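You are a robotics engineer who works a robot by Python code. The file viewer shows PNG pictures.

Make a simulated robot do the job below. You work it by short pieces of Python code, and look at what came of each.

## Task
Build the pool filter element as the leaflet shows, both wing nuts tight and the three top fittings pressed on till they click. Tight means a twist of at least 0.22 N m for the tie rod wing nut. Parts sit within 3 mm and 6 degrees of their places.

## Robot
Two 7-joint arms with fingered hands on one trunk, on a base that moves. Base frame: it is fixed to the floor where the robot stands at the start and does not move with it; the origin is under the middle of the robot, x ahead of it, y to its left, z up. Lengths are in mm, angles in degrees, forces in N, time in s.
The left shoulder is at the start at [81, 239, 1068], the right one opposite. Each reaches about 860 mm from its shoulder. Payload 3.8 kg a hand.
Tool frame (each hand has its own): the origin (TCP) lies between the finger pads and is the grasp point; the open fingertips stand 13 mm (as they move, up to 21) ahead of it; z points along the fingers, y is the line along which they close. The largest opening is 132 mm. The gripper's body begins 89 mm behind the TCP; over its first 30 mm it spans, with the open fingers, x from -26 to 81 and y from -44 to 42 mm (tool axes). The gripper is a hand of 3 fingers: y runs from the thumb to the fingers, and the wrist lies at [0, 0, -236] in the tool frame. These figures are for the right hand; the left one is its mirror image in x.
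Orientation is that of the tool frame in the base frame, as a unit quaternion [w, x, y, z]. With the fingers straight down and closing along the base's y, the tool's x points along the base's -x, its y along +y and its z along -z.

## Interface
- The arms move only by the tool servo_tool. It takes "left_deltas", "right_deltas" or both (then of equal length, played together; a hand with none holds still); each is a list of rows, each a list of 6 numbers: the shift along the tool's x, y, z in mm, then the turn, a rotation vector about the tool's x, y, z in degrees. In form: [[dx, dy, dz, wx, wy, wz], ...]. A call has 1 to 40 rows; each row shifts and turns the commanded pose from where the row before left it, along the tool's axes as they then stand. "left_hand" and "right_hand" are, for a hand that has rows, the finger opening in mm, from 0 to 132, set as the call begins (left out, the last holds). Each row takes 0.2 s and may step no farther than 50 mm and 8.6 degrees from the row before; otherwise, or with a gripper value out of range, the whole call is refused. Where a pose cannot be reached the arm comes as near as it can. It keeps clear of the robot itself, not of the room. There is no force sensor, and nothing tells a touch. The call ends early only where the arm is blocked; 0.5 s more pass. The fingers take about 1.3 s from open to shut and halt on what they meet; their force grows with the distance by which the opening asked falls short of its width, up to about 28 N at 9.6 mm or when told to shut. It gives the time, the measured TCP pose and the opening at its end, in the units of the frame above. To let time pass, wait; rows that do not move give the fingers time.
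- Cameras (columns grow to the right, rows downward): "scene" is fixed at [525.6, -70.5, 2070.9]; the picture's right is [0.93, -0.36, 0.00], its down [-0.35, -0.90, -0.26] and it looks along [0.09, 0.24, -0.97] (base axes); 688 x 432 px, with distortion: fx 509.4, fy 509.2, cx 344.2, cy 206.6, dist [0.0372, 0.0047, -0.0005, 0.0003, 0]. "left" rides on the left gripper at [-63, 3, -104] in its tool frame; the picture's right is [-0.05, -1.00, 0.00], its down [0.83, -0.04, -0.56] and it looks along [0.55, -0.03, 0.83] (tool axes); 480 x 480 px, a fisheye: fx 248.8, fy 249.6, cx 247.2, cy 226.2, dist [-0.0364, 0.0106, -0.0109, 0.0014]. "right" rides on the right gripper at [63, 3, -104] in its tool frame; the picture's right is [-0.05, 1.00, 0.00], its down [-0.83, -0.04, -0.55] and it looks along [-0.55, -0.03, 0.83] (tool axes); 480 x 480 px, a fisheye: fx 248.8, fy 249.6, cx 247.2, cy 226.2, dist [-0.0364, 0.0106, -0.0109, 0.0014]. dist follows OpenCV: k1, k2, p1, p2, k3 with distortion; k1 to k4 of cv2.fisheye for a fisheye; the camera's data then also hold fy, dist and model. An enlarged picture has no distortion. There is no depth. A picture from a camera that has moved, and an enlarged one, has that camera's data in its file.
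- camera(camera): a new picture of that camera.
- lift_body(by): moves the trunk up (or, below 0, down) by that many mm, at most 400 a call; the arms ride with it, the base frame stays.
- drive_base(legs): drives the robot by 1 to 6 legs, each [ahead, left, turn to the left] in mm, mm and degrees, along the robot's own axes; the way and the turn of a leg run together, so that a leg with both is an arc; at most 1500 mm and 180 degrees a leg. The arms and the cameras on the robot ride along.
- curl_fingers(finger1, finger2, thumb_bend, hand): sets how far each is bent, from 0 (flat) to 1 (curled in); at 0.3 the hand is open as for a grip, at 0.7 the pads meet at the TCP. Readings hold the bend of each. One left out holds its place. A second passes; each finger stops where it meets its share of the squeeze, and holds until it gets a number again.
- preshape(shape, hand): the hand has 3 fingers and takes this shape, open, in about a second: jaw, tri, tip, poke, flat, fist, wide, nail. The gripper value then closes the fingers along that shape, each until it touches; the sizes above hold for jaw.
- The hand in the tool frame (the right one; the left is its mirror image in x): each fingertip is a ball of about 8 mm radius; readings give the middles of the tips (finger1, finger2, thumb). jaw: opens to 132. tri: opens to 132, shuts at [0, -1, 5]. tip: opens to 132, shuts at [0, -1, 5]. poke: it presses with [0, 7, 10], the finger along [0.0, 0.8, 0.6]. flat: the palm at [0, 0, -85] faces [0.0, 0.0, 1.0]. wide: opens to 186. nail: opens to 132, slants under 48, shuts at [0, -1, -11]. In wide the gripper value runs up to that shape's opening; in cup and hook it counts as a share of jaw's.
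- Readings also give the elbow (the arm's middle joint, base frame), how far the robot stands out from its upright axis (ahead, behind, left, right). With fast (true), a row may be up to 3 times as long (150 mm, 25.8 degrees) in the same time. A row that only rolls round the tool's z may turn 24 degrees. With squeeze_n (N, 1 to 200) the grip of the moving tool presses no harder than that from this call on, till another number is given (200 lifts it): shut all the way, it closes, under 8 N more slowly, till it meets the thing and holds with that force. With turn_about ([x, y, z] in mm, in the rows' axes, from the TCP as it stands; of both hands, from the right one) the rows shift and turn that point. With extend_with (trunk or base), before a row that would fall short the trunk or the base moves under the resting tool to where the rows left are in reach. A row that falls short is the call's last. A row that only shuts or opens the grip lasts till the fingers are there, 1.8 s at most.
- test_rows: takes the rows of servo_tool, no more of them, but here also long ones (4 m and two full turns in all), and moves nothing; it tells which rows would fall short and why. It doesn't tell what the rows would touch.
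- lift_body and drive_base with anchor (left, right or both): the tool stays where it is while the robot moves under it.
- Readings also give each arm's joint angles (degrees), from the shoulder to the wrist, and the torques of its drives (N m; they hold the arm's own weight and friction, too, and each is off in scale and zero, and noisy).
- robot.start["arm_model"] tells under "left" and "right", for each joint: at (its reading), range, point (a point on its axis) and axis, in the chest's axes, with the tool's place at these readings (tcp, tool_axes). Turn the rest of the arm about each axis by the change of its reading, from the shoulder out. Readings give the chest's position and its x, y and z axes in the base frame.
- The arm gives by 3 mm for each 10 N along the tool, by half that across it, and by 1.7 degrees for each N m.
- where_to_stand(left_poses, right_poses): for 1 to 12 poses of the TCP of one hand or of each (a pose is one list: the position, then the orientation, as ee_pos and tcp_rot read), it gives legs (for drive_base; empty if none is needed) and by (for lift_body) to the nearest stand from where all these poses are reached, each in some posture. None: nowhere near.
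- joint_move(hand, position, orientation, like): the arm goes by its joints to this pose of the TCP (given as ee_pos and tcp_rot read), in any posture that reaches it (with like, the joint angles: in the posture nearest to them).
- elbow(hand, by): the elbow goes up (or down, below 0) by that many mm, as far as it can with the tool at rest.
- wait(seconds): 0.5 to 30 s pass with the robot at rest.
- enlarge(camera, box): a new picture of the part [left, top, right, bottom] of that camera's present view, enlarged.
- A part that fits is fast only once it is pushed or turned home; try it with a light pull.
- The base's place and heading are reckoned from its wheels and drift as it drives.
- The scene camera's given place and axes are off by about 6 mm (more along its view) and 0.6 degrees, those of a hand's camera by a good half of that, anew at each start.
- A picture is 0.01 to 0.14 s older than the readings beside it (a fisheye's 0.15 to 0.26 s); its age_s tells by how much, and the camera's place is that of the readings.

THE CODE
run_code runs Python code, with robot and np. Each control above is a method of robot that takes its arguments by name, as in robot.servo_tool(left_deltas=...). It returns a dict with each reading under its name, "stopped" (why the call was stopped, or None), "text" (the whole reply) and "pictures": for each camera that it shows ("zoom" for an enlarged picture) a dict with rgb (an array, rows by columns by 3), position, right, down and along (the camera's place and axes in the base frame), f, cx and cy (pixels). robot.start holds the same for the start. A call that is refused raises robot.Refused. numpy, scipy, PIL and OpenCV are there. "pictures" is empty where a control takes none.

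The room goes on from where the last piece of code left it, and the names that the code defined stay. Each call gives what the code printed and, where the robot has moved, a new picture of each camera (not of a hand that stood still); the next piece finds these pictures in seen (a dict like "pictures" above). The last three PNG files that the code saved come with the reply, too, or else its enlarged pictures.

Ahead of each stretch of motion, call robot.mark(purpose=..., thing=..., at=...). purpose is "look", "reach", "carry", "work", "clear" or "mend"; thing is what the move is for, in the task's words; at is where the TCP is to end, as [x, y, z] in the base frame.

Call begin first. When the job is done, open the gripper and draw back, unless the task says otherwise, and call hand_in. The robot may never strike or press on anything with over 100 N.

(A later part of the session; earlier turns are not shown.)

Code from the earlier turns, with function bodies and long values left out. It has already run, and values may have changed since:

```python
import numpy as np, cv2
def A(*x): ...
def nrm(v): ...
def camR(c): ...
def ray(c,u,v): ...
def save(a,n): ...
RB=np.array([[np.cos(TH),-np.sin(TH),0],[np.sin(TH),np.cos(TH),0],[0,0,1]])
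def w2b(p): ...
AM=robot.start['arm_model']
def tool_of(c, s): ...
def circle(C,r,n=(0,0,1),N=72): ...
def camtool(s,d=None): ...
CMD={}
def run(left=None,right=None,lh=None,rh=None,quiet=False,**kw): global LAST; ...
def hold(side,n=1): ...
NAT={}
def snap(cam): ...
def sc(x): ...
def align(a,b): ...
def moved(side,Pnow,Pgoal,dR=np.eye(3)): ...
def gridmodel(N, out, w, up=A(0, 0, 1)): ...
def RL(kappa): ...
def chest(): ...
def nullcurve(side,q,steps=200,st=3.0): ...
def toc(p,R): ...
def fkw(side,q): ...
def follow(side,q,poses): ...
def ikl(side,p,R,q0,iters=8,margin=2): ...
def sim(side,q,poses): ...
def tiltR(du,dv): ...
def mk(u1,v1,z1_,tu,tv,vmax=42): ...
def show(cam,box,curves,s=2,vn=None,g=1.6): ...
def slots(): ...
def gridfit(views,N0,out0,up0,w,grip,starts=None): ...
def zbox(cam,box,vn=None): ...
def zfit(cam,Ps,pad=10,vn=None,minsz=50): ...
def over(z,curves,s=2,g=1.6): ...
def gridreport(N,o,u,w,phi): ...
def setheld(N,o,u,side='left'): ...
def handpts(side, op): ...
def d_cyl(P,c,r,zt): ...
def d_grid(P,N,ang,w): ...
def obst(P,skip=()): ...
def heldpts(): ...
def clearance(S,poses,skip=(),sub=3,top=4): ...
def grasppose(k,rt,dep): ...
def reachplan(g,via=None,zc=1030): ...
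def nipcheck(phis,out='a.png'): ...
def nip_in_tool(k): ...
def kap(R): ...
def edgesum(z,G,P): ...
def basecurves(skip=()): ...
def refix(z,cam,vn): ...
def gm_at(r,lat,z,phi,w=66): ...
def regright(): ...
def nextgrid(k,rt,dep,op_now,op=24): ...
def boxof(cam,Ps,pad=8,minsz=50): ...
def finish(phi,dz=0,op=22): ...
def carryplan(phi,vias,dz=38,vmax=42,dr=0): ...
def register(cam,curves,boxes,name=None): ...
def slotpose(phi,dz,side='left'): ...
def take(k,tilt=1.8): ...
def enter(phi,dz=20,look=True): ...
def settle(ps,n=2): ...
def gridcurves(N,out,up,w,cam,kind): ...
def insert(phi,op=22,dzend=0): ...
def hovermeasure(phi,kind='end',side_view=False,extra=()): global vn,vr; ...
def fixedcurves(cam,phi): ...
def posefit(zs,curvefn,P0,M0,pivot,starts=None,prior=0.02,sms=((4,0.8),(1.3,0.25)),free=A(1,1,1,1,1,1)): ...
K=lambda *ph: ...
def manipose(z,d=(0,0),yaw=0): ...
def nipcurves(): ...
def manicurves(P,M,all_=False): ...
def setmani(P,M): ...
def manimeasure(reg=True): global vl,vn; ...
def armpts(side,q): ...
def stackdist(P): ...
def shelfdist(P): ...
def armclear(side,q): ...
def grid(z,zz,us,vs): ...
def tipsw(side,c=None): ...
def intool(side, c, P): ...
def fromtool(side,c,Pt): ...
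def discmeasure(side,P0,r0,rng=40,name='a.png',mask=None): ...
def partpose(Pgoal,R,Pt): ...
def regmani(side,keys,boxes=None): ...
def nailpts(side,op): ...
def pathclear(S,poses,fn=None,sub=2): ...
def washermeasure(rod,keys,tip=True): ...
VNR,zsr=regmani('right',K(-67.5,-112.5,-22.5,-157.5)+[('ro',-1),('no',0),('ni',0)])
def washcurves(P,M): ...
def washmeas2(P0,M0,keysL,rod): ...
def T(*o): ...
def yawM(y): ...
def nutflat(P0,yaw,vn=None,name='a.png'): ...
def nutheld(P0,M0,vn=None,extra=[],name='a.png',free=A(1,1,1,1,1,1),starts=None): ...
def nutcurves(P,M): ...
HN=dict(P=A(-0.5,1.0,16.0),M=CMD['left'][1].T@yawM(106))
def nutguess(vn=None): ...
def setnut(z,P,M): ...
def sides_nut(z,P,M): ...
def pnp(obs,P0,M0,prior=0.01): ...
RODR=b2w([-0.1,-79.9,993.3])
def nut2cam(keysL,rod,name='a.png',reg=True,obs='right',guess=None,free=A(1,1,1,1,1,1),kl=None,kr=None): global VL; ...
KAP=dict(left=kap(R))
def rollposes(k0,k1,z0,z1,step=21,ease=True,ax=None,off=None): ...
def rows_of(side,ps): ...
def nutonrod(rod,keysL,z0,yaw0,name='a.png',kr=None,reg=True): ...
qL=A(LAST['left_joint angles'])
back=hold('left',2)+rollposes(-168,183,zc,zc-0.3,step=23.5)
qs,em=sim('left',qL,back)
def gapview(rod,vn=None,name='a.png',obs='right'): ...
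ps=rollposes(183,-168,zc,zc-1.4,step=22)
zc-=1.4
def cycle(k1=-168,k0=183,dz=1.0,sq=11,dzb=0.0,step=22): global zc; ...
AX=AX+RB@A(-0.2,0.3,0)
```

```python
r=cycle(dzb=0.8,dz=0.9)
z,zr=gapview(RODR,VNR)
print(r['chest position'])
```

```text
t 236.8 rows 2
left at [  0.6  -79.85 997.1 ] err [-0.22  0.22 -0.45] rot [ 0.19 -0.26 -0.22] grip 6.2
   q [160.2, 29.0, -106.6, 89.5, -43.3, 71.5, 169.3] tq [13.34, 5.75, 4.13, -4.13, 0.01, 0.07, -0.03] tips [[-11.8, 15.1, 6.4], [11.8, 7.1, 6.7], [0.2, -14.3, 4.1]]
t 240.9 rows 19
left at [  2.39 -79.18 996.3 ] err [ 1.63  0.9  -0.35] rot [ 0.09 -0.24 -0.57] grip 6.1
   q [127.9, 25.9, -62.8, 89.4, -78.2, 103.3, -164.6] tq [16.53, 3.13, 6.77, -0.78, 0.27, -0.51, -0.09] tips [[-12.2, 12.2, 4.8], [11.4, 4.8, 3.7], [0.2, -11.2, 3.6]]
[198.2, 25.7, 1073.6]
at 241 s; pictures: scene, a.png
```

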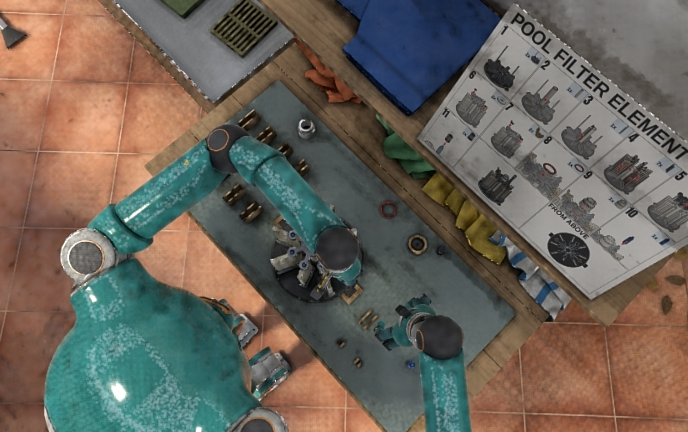

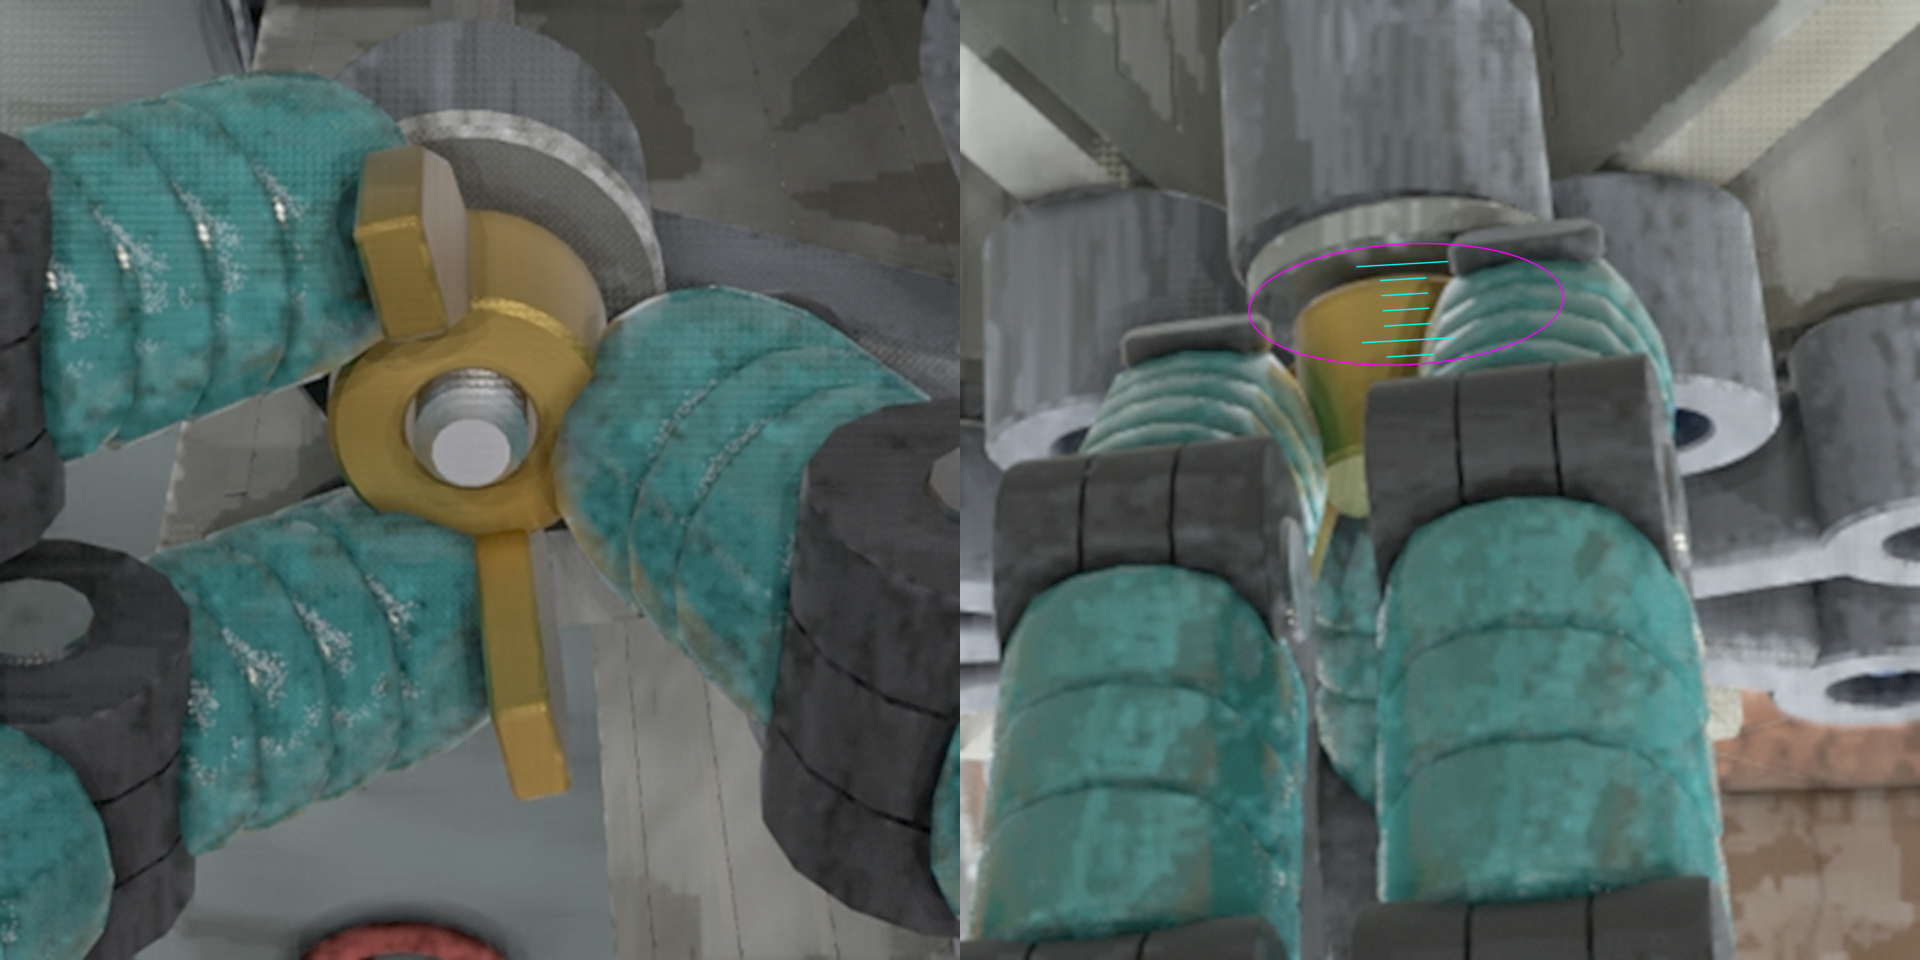

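```python
back=hold('left',1)+rollposes(KAP['left'],183,zc,zc+0.2,step=23.5); zc+=0.2
run(left=back,lh=40,quiet=True); KAP['left']=183
run(left=hold('left',2),lh=0,squeeze_n=24)
def turn(dk,step=15,n=0,lead=1.0,quiet=False):
    global zc
    ps=rollposes(KAP['left'],KAP['left']-dk,zc,zc-lead*dk/360,step=step,ease=dk>60)
    r=run(left=settle(ps,n),quiet=quiet); KAP['left']-=dk; zc-=lead*dk/360
    return r
def tq7(r): return r['left_joint torques'][6]
r=turn(160,step=21)
for i in range(8):
    if tq7(r)<-0.16 or KAP['left']<-140: break
    r=turn(24,step=12)
print(KAP)
z,zr=gapview(RODR,VNR)
```

```text
t 247.7 rows 2
left at [  1.58 -78.52 994.6 ] err [ 0.75  1.55 -2.25] rot [ 0.23 -0.04 -0.22] grip 6.3
   q [159.3, 29.0, -106.2, 89.4, -44.1, 71.7, 169.6] tq [13.98, 5.98, 5.82, -3.54, 0.6, -0.46, -0.06] tips [[-12.1, 11.5, 5.2], [11.8, 5.6, 4.5], [0.0, -12.0, 3.4]]
t 250.3 rows 10
left at [ -1.97 -81.4  993.6 ] err [-2.97 -0.56 -2.81] rot [ 0.23  0.57 -0.51] grip 5.9
   q [139.6, 29.6, -79.5, 89.2, -65.5, 89.7, 22.2] tq [15.82, 7.51, 6.06, -3.96, -1.12, 0.2, -0.14] tips [[-12.1, 11.5, 5.2], [11.8, 5.6, 4.5], [0.0, -10.2, 2.9]]
t 251.1 rows 2
left at [ -2.67 -80.46 994.2 ] err [-3.51  0.41 -2.14] rot [ 0.16  0.2  -0.67] grip 6.0
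   q [138.5, 29.5, -77.5, 89.6, -67.0, 91.2, -1.1] tq [15.96, 7.76, 6.25, -4.06, -1.52, -0.21, -0.12] tips [[-12.1, 11.5, 5.2], [11.8, 5.6, 4.5], [0.0, -10.2, 2.9]]
t 251.9 rows 2
left at [ -3.2  -79.92 993.7 ] err [-3.88  0.91 -2.58] rot [ 0.45  0.18 -0.5 ] grip 6.0
   q [136.3, 28.9, -74.5, 89.6, -69.2, 93.7, -23.9] tq [15.88, 7.68, 6.6, -3.98, -1.73, -0.61, -0.1] tips [[-12.1, 11.5, 5.2], [11.8, 5.6, 4.5], [0.0, -10.2, 2.9]]
t 252.8 rows 2
left at [ -2.43 -78.83 993.5 ] err [-2.98  1.9  -2.71] rot [ 0.57  0.01 -0.83] grip 6.0
   q [134.3, 28.4, -71.7, 89.8, -71.4, 96.0, -47.4] tq [16.89, 6.19, 6.68, -3.99, -1.54, -0.82, -0.11] tips [[-12.1, 11.5, 5.2], [11.8, 5.6, 4.5], [0.0, -10.2, 2.9]]
t 253.5 rows 2
left at [ -1.82 -78.65 993.5 ] err [-2.29  1.94 -2.64] rot [ 0.41  0.06 -0.36] grip 6.0
   q [133.6, 28.2, -70.3, 89.6, -72.1, 97.2, -70.7] tq [16.48, 5.66, 7.64, -3.54, -1.07, -1.21, -0.04] tips [[-12.1, 11.5, 5.2], [11.8, 5.6, 4.5], [0.0, -10.2, 2.9]]
t 254.2 rows 2
left at [ -1.25 -77.26 994.3 ] err [-1.7   3.16 -1.78] rot [ 0.27 -0.24 -0.38] grip 5.9
   q [131.9, 27.7, -67.9, 90.0, -74.2, 99.1, -94.0] tq [16.58, 4.5, 7.82, -2.96, -0.79, -1.39, -0.11] tips [[-12.1, 11.5, 5.2], [11.8, 5.6, 4.5], [0.0, -10.2, 2.9]]
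t 255.0 rows 2
left at [ -0.4  -76.74 993.2 ] err [-0.9   3.52 -2.81] rot [ 0.62 -0.04 -0.26] grip 5.8
   q [130.4, 26.9, -65.8, 89.6, -75.8, 101.2, -117.5] tq [17.23, 3.44, 7.59, -2.11, -0.35, -1.44, -0.05] tips [[-12.1, 11.5, 5.2], [11.8, 5.6, 4.5], [0.0, -10.2, 2.9]]
t 255.8 rows 2
left at [  1.59 -76.91 993.2 ] err [ 0.97  3.23 -2.74] rot [ 0.49 -0.29 -0.3 ] grip 5.8
   q [128.0, 26.2, -64.4, 89.7, -77.7, 102.1, -141.4] tq [17.3, 2.48, 7.58, -1.23, 0.34, -1.22, -0.12] tips [[-12.1, 11.5, 5.2], [11.8, 5.6, 4.5], [0.0, -10.2, 2.9]]
{'left': -145}
at 256 s; pictures: scene, left, a.png
```

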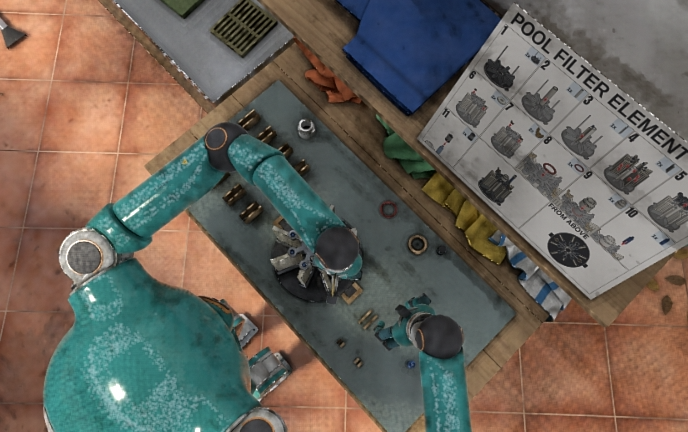

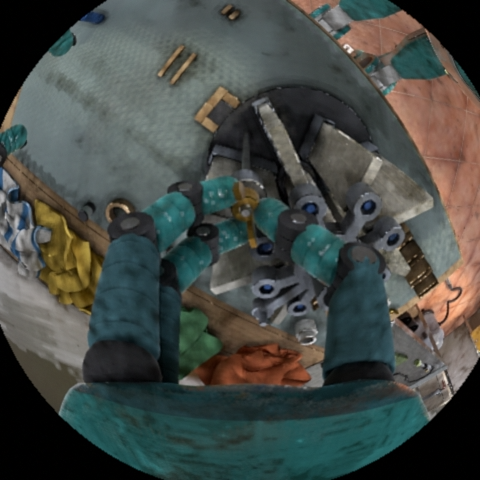

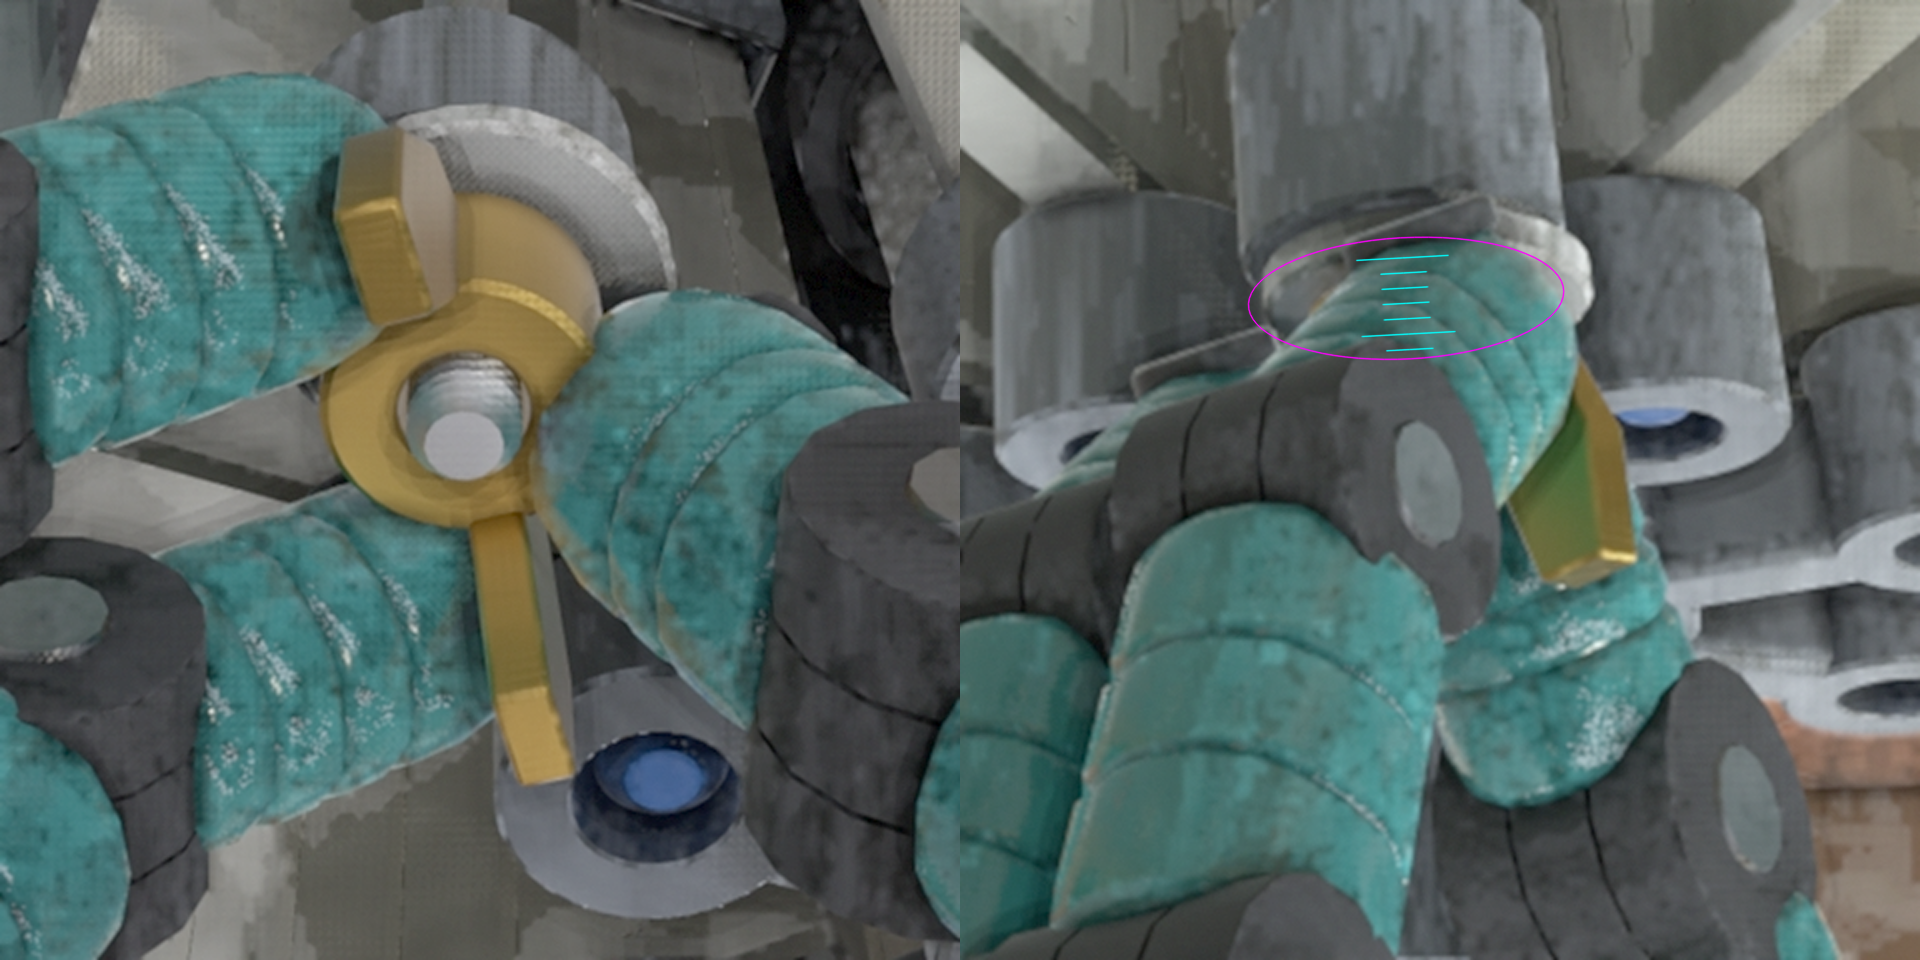

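```python
def pix_tool(side,c,uv,zt):
    pc,Rc=camtool(side); d=Rc@(camR(c).T@ray(c,*uv)[1]); return pc+d*(zt-pc[2])/d[2]
for zt in (0,1,2): print('rod tip',pix_tool('left',z,(464/2,446/2),zt).round(2))
print('hub',pix_tool('left',z,(464/2,414/2),2.6))
pt,Rt=tool_of(NAT['left'],'left'); print(w2b(pt), Rt.T@(RODR-pt))
p,R=CMD['left']; print('cmd',w2b(p),R.T@(RODR-p))
```

```text
rod tip [-2.29  0.44  0.  ]
rod tip [-1.69  0.41  1.  ]
rod tip [-1.1   0.39  2.  ]
hub [-2.64  0.46  2.6 ]
[  1.31 -77.55 993.51] [-2.5   1.13  0.19]
cmd [  0.62 -80.14 995.94] [-0.45 -0.61  2.64]
at 256 s; pictures: none, as the robot has not moved
```

```python
HN['P']=A(-1.9,0.6,16.5); zc-=1.0
r=turn(24,step=12,n=1)
z,zr=gapview(RODR,VNR)
```

```text
Traceback (most recent call last):
  File "code157", line 2, in <module>
    r=turn(24,step=12,n=1)
  File "code155", line 7, in turn
    r=run(left=settle(ps,n),quiet=quiet); KAP['left']-=dk; zc-=lead*dk/360
Refused: row 1 steps farther than a row can; nothing moved
at 256 s; pictures: scene
```

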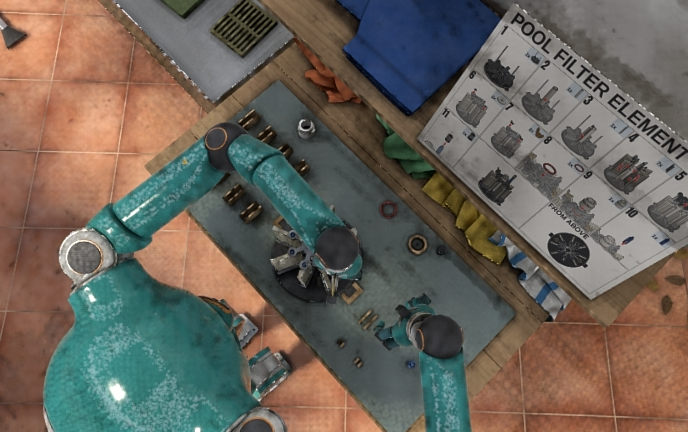

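```python
print(kap(CMD['left'][1]),KAP,zc,w2b(CMD['left'][0]))
r=turn(24,step=8,n=1)
z,zr=gapview(RODR,VNR)
```

```text
-145.0 {'left': -145} 978.4421409101699 [  0.62 -80.14 995.94]
t 256.8 rows 4
left at [  3.12 -78.72 993.3 ] err [ 0.52  0.8  -1.58] rot [ 0.21 -0.25 -0.65] grip 5.8
   q [126.7, 25.6, -62.6, 89.5, -79.1, 103.4, -165.6] tq [15.72, 4.59, 6.76, -0.81, -0.18, -0.49, -0.1] tips [[-12.1, 11.5, 5.2], [11.8, 5.6, 4.5], [0.0, -10.2, 2.9]]
at 257 s; pictures: scene, left, a.png
```

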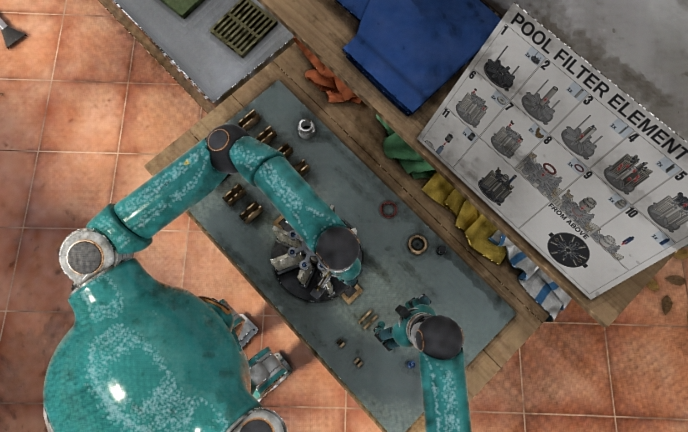

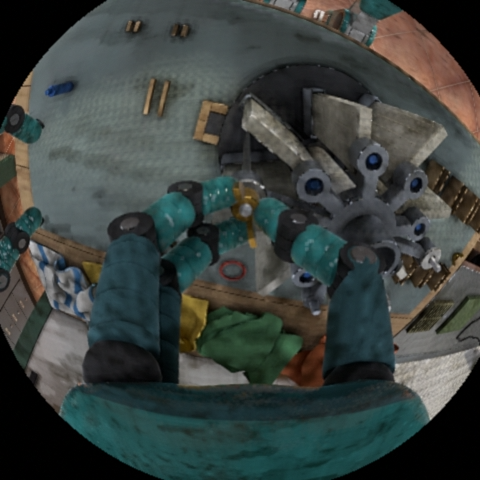

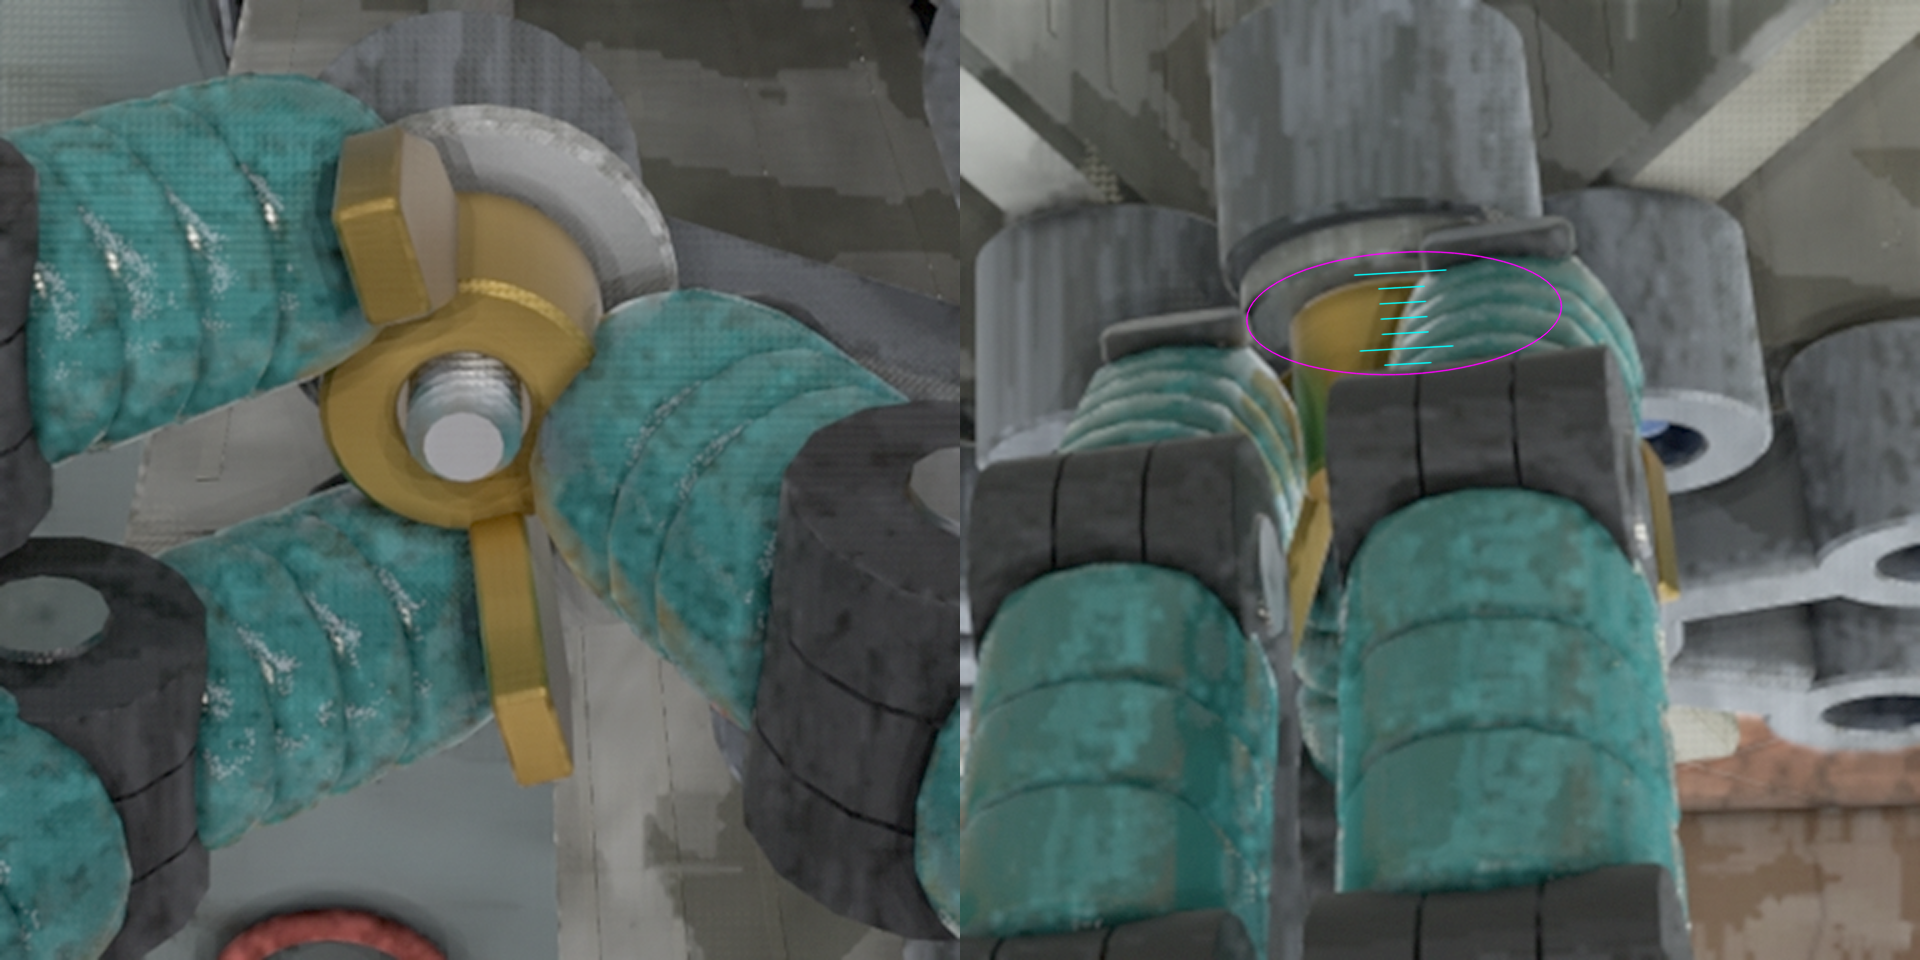

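```python
def regrip(k0,dzb,off,sq=24,op=40):
    global zc
    r_=hold('left',1); HN['P']=A(off); zc+=dzb
    r_+=[(A(AX[0],AX[1],zc)-RL(KAP['left']+5)@HN['P'],RL(KAP['left']+5))]
    r_+=rollposes(KAP['left']+5,k0,zc,zc,step=23)
    run(left=r_,lh=op,quiet=True); KAP['left']=k0
    return run(left=hold('left',2),lh=0,squeeze_n=sq)
r=regrip(22,2.6,(-0.8,0.6,16.5))
z,zr=gapview(RODR,VNR,'b.png')
for i in range(10):
    if tq7(r)<-0.18 or KAP['left']<-140: break
    r=turn(16,step=8)
print(KAP)
z,zr=gapview(RODR,VNR)
```

```text
t 262.8 rows 2
left at [  0.02 -80.48 995.6 ] err [-0.31  0.84 -1.88] rot [-0.   -0.11 -0.49] grip 7.2
   q [143.1, 30.3, -83.9, 89.5, -62.6, 86.3, 19.8] tq [14.69, 6.01, 5.8, -2.95, -0.2, -0.13, -0.04] tips [[-11.4, 10.6, 4.6], [11.9, 8.2, 5.6], [-0.3, -14.6, 3.4]]
t 264.3 rows 2
left at [ -1.12 -81.96 995.8 ] err [-1.23 -0.81 -1.63] rot [-0.03 -0.23 -0.3 ] grip 7.2
   q [141.3, 30.1, -81.5, 89.6, -64.3, 88.0, 5.0] tq [15.65, 6.68, 6.03, -2.82, -0.33, 0.03, -0.03] tips [[-11.8, 10.2, 5.6], [12.1, 5.8, 5.2], [-0.1, -11.2, 2.5]]
t 266.0 rows 2
left at [ -1.8  -80.71 997.  ] err [-1.75  0.21 -0.39] rot [-0.25 -0.05 -0.11] grip 6.2
   q [139.6, 30.0, -79.0, 89.8, -65.9, 89.6, -10.0] tq [14.67, 5.7, 5.48, -2.47, -0.33, -0.12, -0.07] tips [[-11.9, 10.3, 4.8], [12.1, 5.8, 5.2], [0.3, -10.6, 2.0]]
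t 266.9 rows 2
left at [ -1.42 -79.25 998.6 ] err [-1.28  1.41  1.26] rot [-0.01  0.26 -0.19] grip 5.7
   q [138.0, 29.7, -76.8, 89.6, -67.4, 91.5, -25.7] tq [13.55, 3.93, 5.29, -2.39, -0.37, -0.68, -0.07] tips [[-12.8, 10.6, 5.2], [11.5, 5.5, 4.2], [0.2, -5.1, 0.0]]
t 267.7 rows 2
left at [ -1.12 -79.04 998.9 ] err [-0.97  1.34  1.6 ] rot [-0.35  0.09 -0.21] grip 4.2
   q [136.6, 29.6, -75.5, 89.8, -68.5, 92.2, -41.3] tq [13.56, 4.57, 5.18, -1.98, -0.6, -0.51, -0.06] tips [[-12.8, 10.6, 5.2], [12.0, 4.3, 3.3], [-0.5, -5.4, 1.1]]
t 268.5 rows 2
left at [ -1.21 -79.01 998.4 ] err [-1.12  1.1   1.15] rot [-0.16 -0.01 -0.18] grip 4.2
   q [135.2, 29.1, -73.6, 89.8, -70.0, 93.9, -56.6] tq [14.69, 3.18, 5.09, -2.02, -0.47, -0.64, -0.09] tips [[-12.8, 10.6, 5.2], [12.0, 4.3, 3.3], [-0.5, -5.4, 1.1]]
t 269.3 rows 2
left at [ -0.87 -78.71 998.4 ] err [-0.92  1.15  1.19] rot [-0.07  0.25 -0.28] grip 4.2
   q [133.8, 28.7, -71.7, 89.6, -71.2, 95.5, -72.3] tq [14.59, 2.93, 5.13, -1.47, -0.06, -0.31, -0.08] tips [[-12.8, 10.6, 5.2], [12.0, 4.3, 3.3], [-0.5, -5.4, 1.1]]
t 270.1 rows 2
left at [ -0.15 -78.79 998.3 ] err [-0.4   0.88  1.14] rot [ 0.06  0.32 -0.16] grip 4.2
   q [132.6, 28.1, -70.1, 89.3, -72.4, 97.1, -87.8] tq [13.73, 3.15, 5.3, -1.0, 0.17, -0.48, -0.11] tips [[-12.8, 10.6, 5.2], [12.0, 4.3, 3.3], [-0.5, -5.4, 1.1]]
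t 270.9 rows 2
left at [  0.3  -78.75 998.3 ] err [-0.2   0.78  1.18] rot [ 0.05  0.15 -0.26] grip 4.5
   q [131.4, 27.8, -68.4, 89.4, -73.7, 98.3, -103.5] tq [13.8, 3.56, 5.34, -0.81, 0.26, -0.18, -0.1] tips [[-12.8, 10.6, 5.2], [12.0, 4.3, 3.3], [-0.5, -5.4, 1.1]]
t 271.6 rows 2
left at [  0.83 -78.76 998.9 ] err [0.07 0.71 1.82] rot [ 0.11  0.04 -0.4 ] grip 4.5
   q [132.0, 27.8, -68.2, 89.3, -73.7, 98.8, -119.4] tq [13.85, 3.67, 5.43, -0.64, 0.09, -0.47, -0.11] tips [[-12.8, 10.6, 5.2], [12.0, 4.3, 3.3], [-0.4, -6.4, 1.2]]
t 272.3 rows 2
left at [  1.3  -78.95 998.8 ] err [0.26 0.54 1.77] rot [ 0.43  0.19 -0.26] grip 4.5
   q [130.9, 27.1, -66.7, 88.8, -74.7, 100.3, -135.3] tq [13.81, 3.36, 5.27, -0.92, 0.08, -0.25, -0.1] tips [[-12.8, 10.6, 5.2], [12.0, 4.3, 3.3], [-0.4, -6.4, 1.2]]
{'left': -138}
at 272 s; pictures: scene, left, b.png, a.png
```

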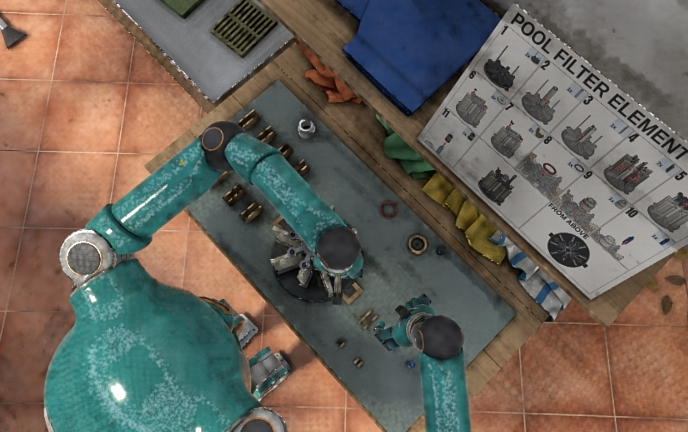

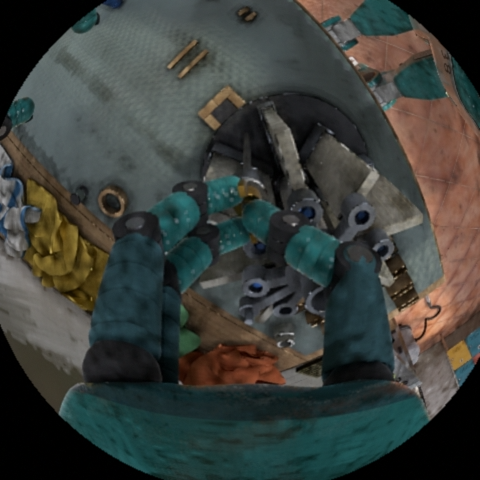

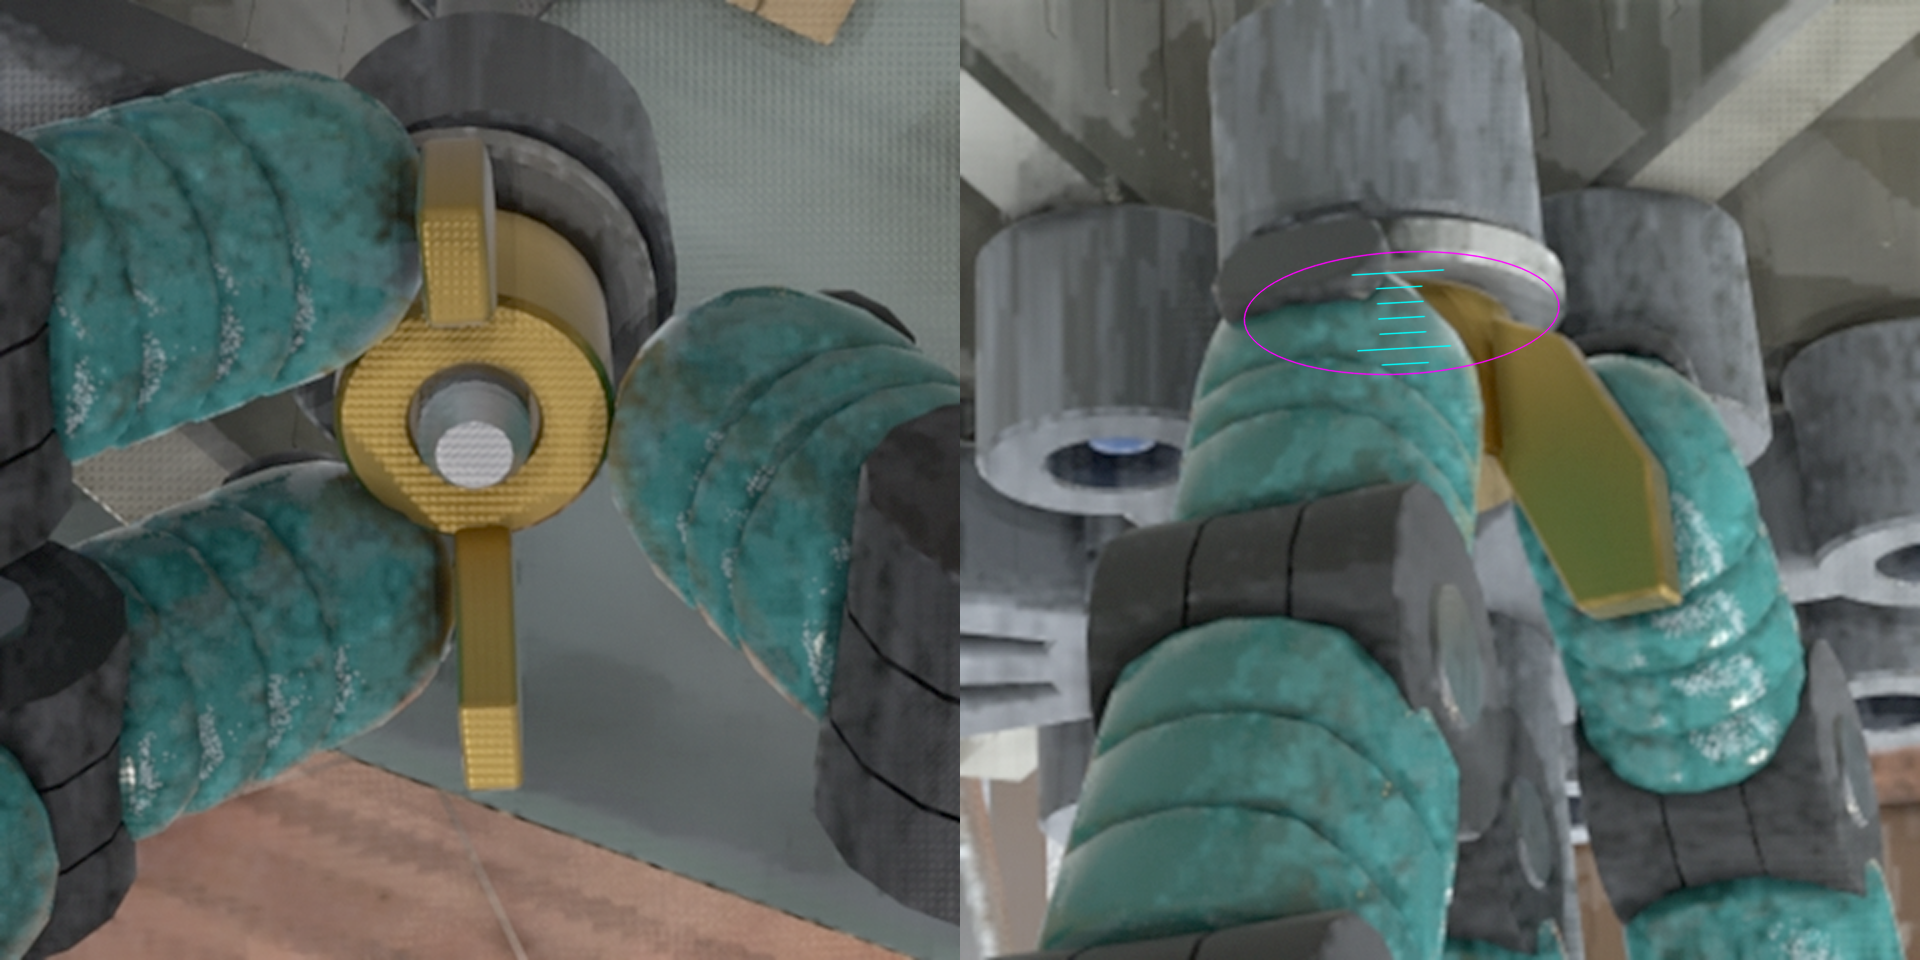

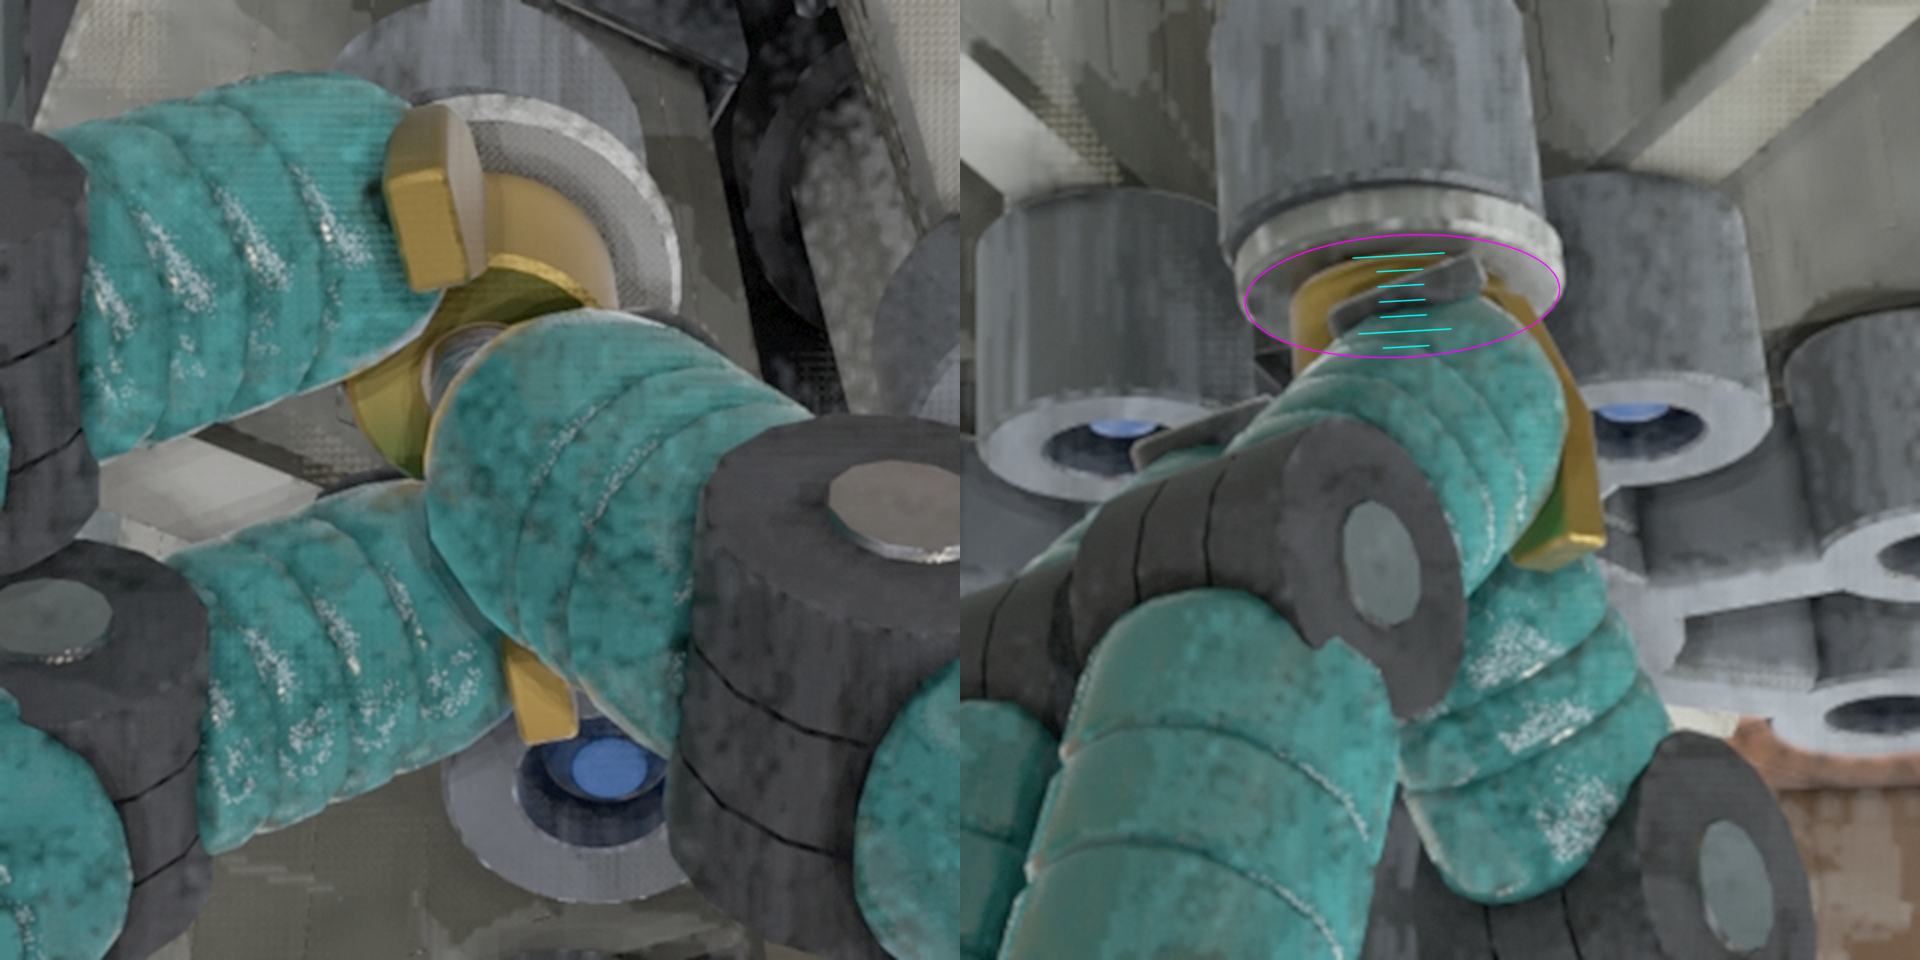

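```python
for i in range(2):
    r=turn(15,step=8)
    if tq7(r)<-0.3: break
z,zr=gapview(RODR,VNR)
```

```text
t 273.1 rows 2
left at [  0.16 -79.35 998.5 ] err [-1.13  0.22  1.51] rot [ 0.46 -0.1  -0.4 ] grip 4.9
   q [130.0, 26.5, -65.4, 88.8, -75.9, 101.5, -150.0] tq [14.31, 3.33, 5.1, -0.84, 0.17, -0.2, -0.07] tips [[-12.8, 10.6, 5.2], [12.0, 4.3, 3.3], [0.3, -6.1, 0.5]]
t 273.8 rows 2
left at [  0.36 -79.65 998.4 ] err [-1.14  0.07  1.45] rot [ 0.57 -0.05 -0.35] grip 4.9
   q [129.2, 26.1, -64.2, 88.7, -76.8, 102.5, -164.8] tq [14.09, 3.25, 4.82, -0.38, 0.5, 0.07, -0.1] tips [[-12.8, 10.6, 5.2], [12.0, 4.3, 3.3], [-0.5, -5.2, -1.3]]
at 274 s; pictures: scene, left, a.png
```

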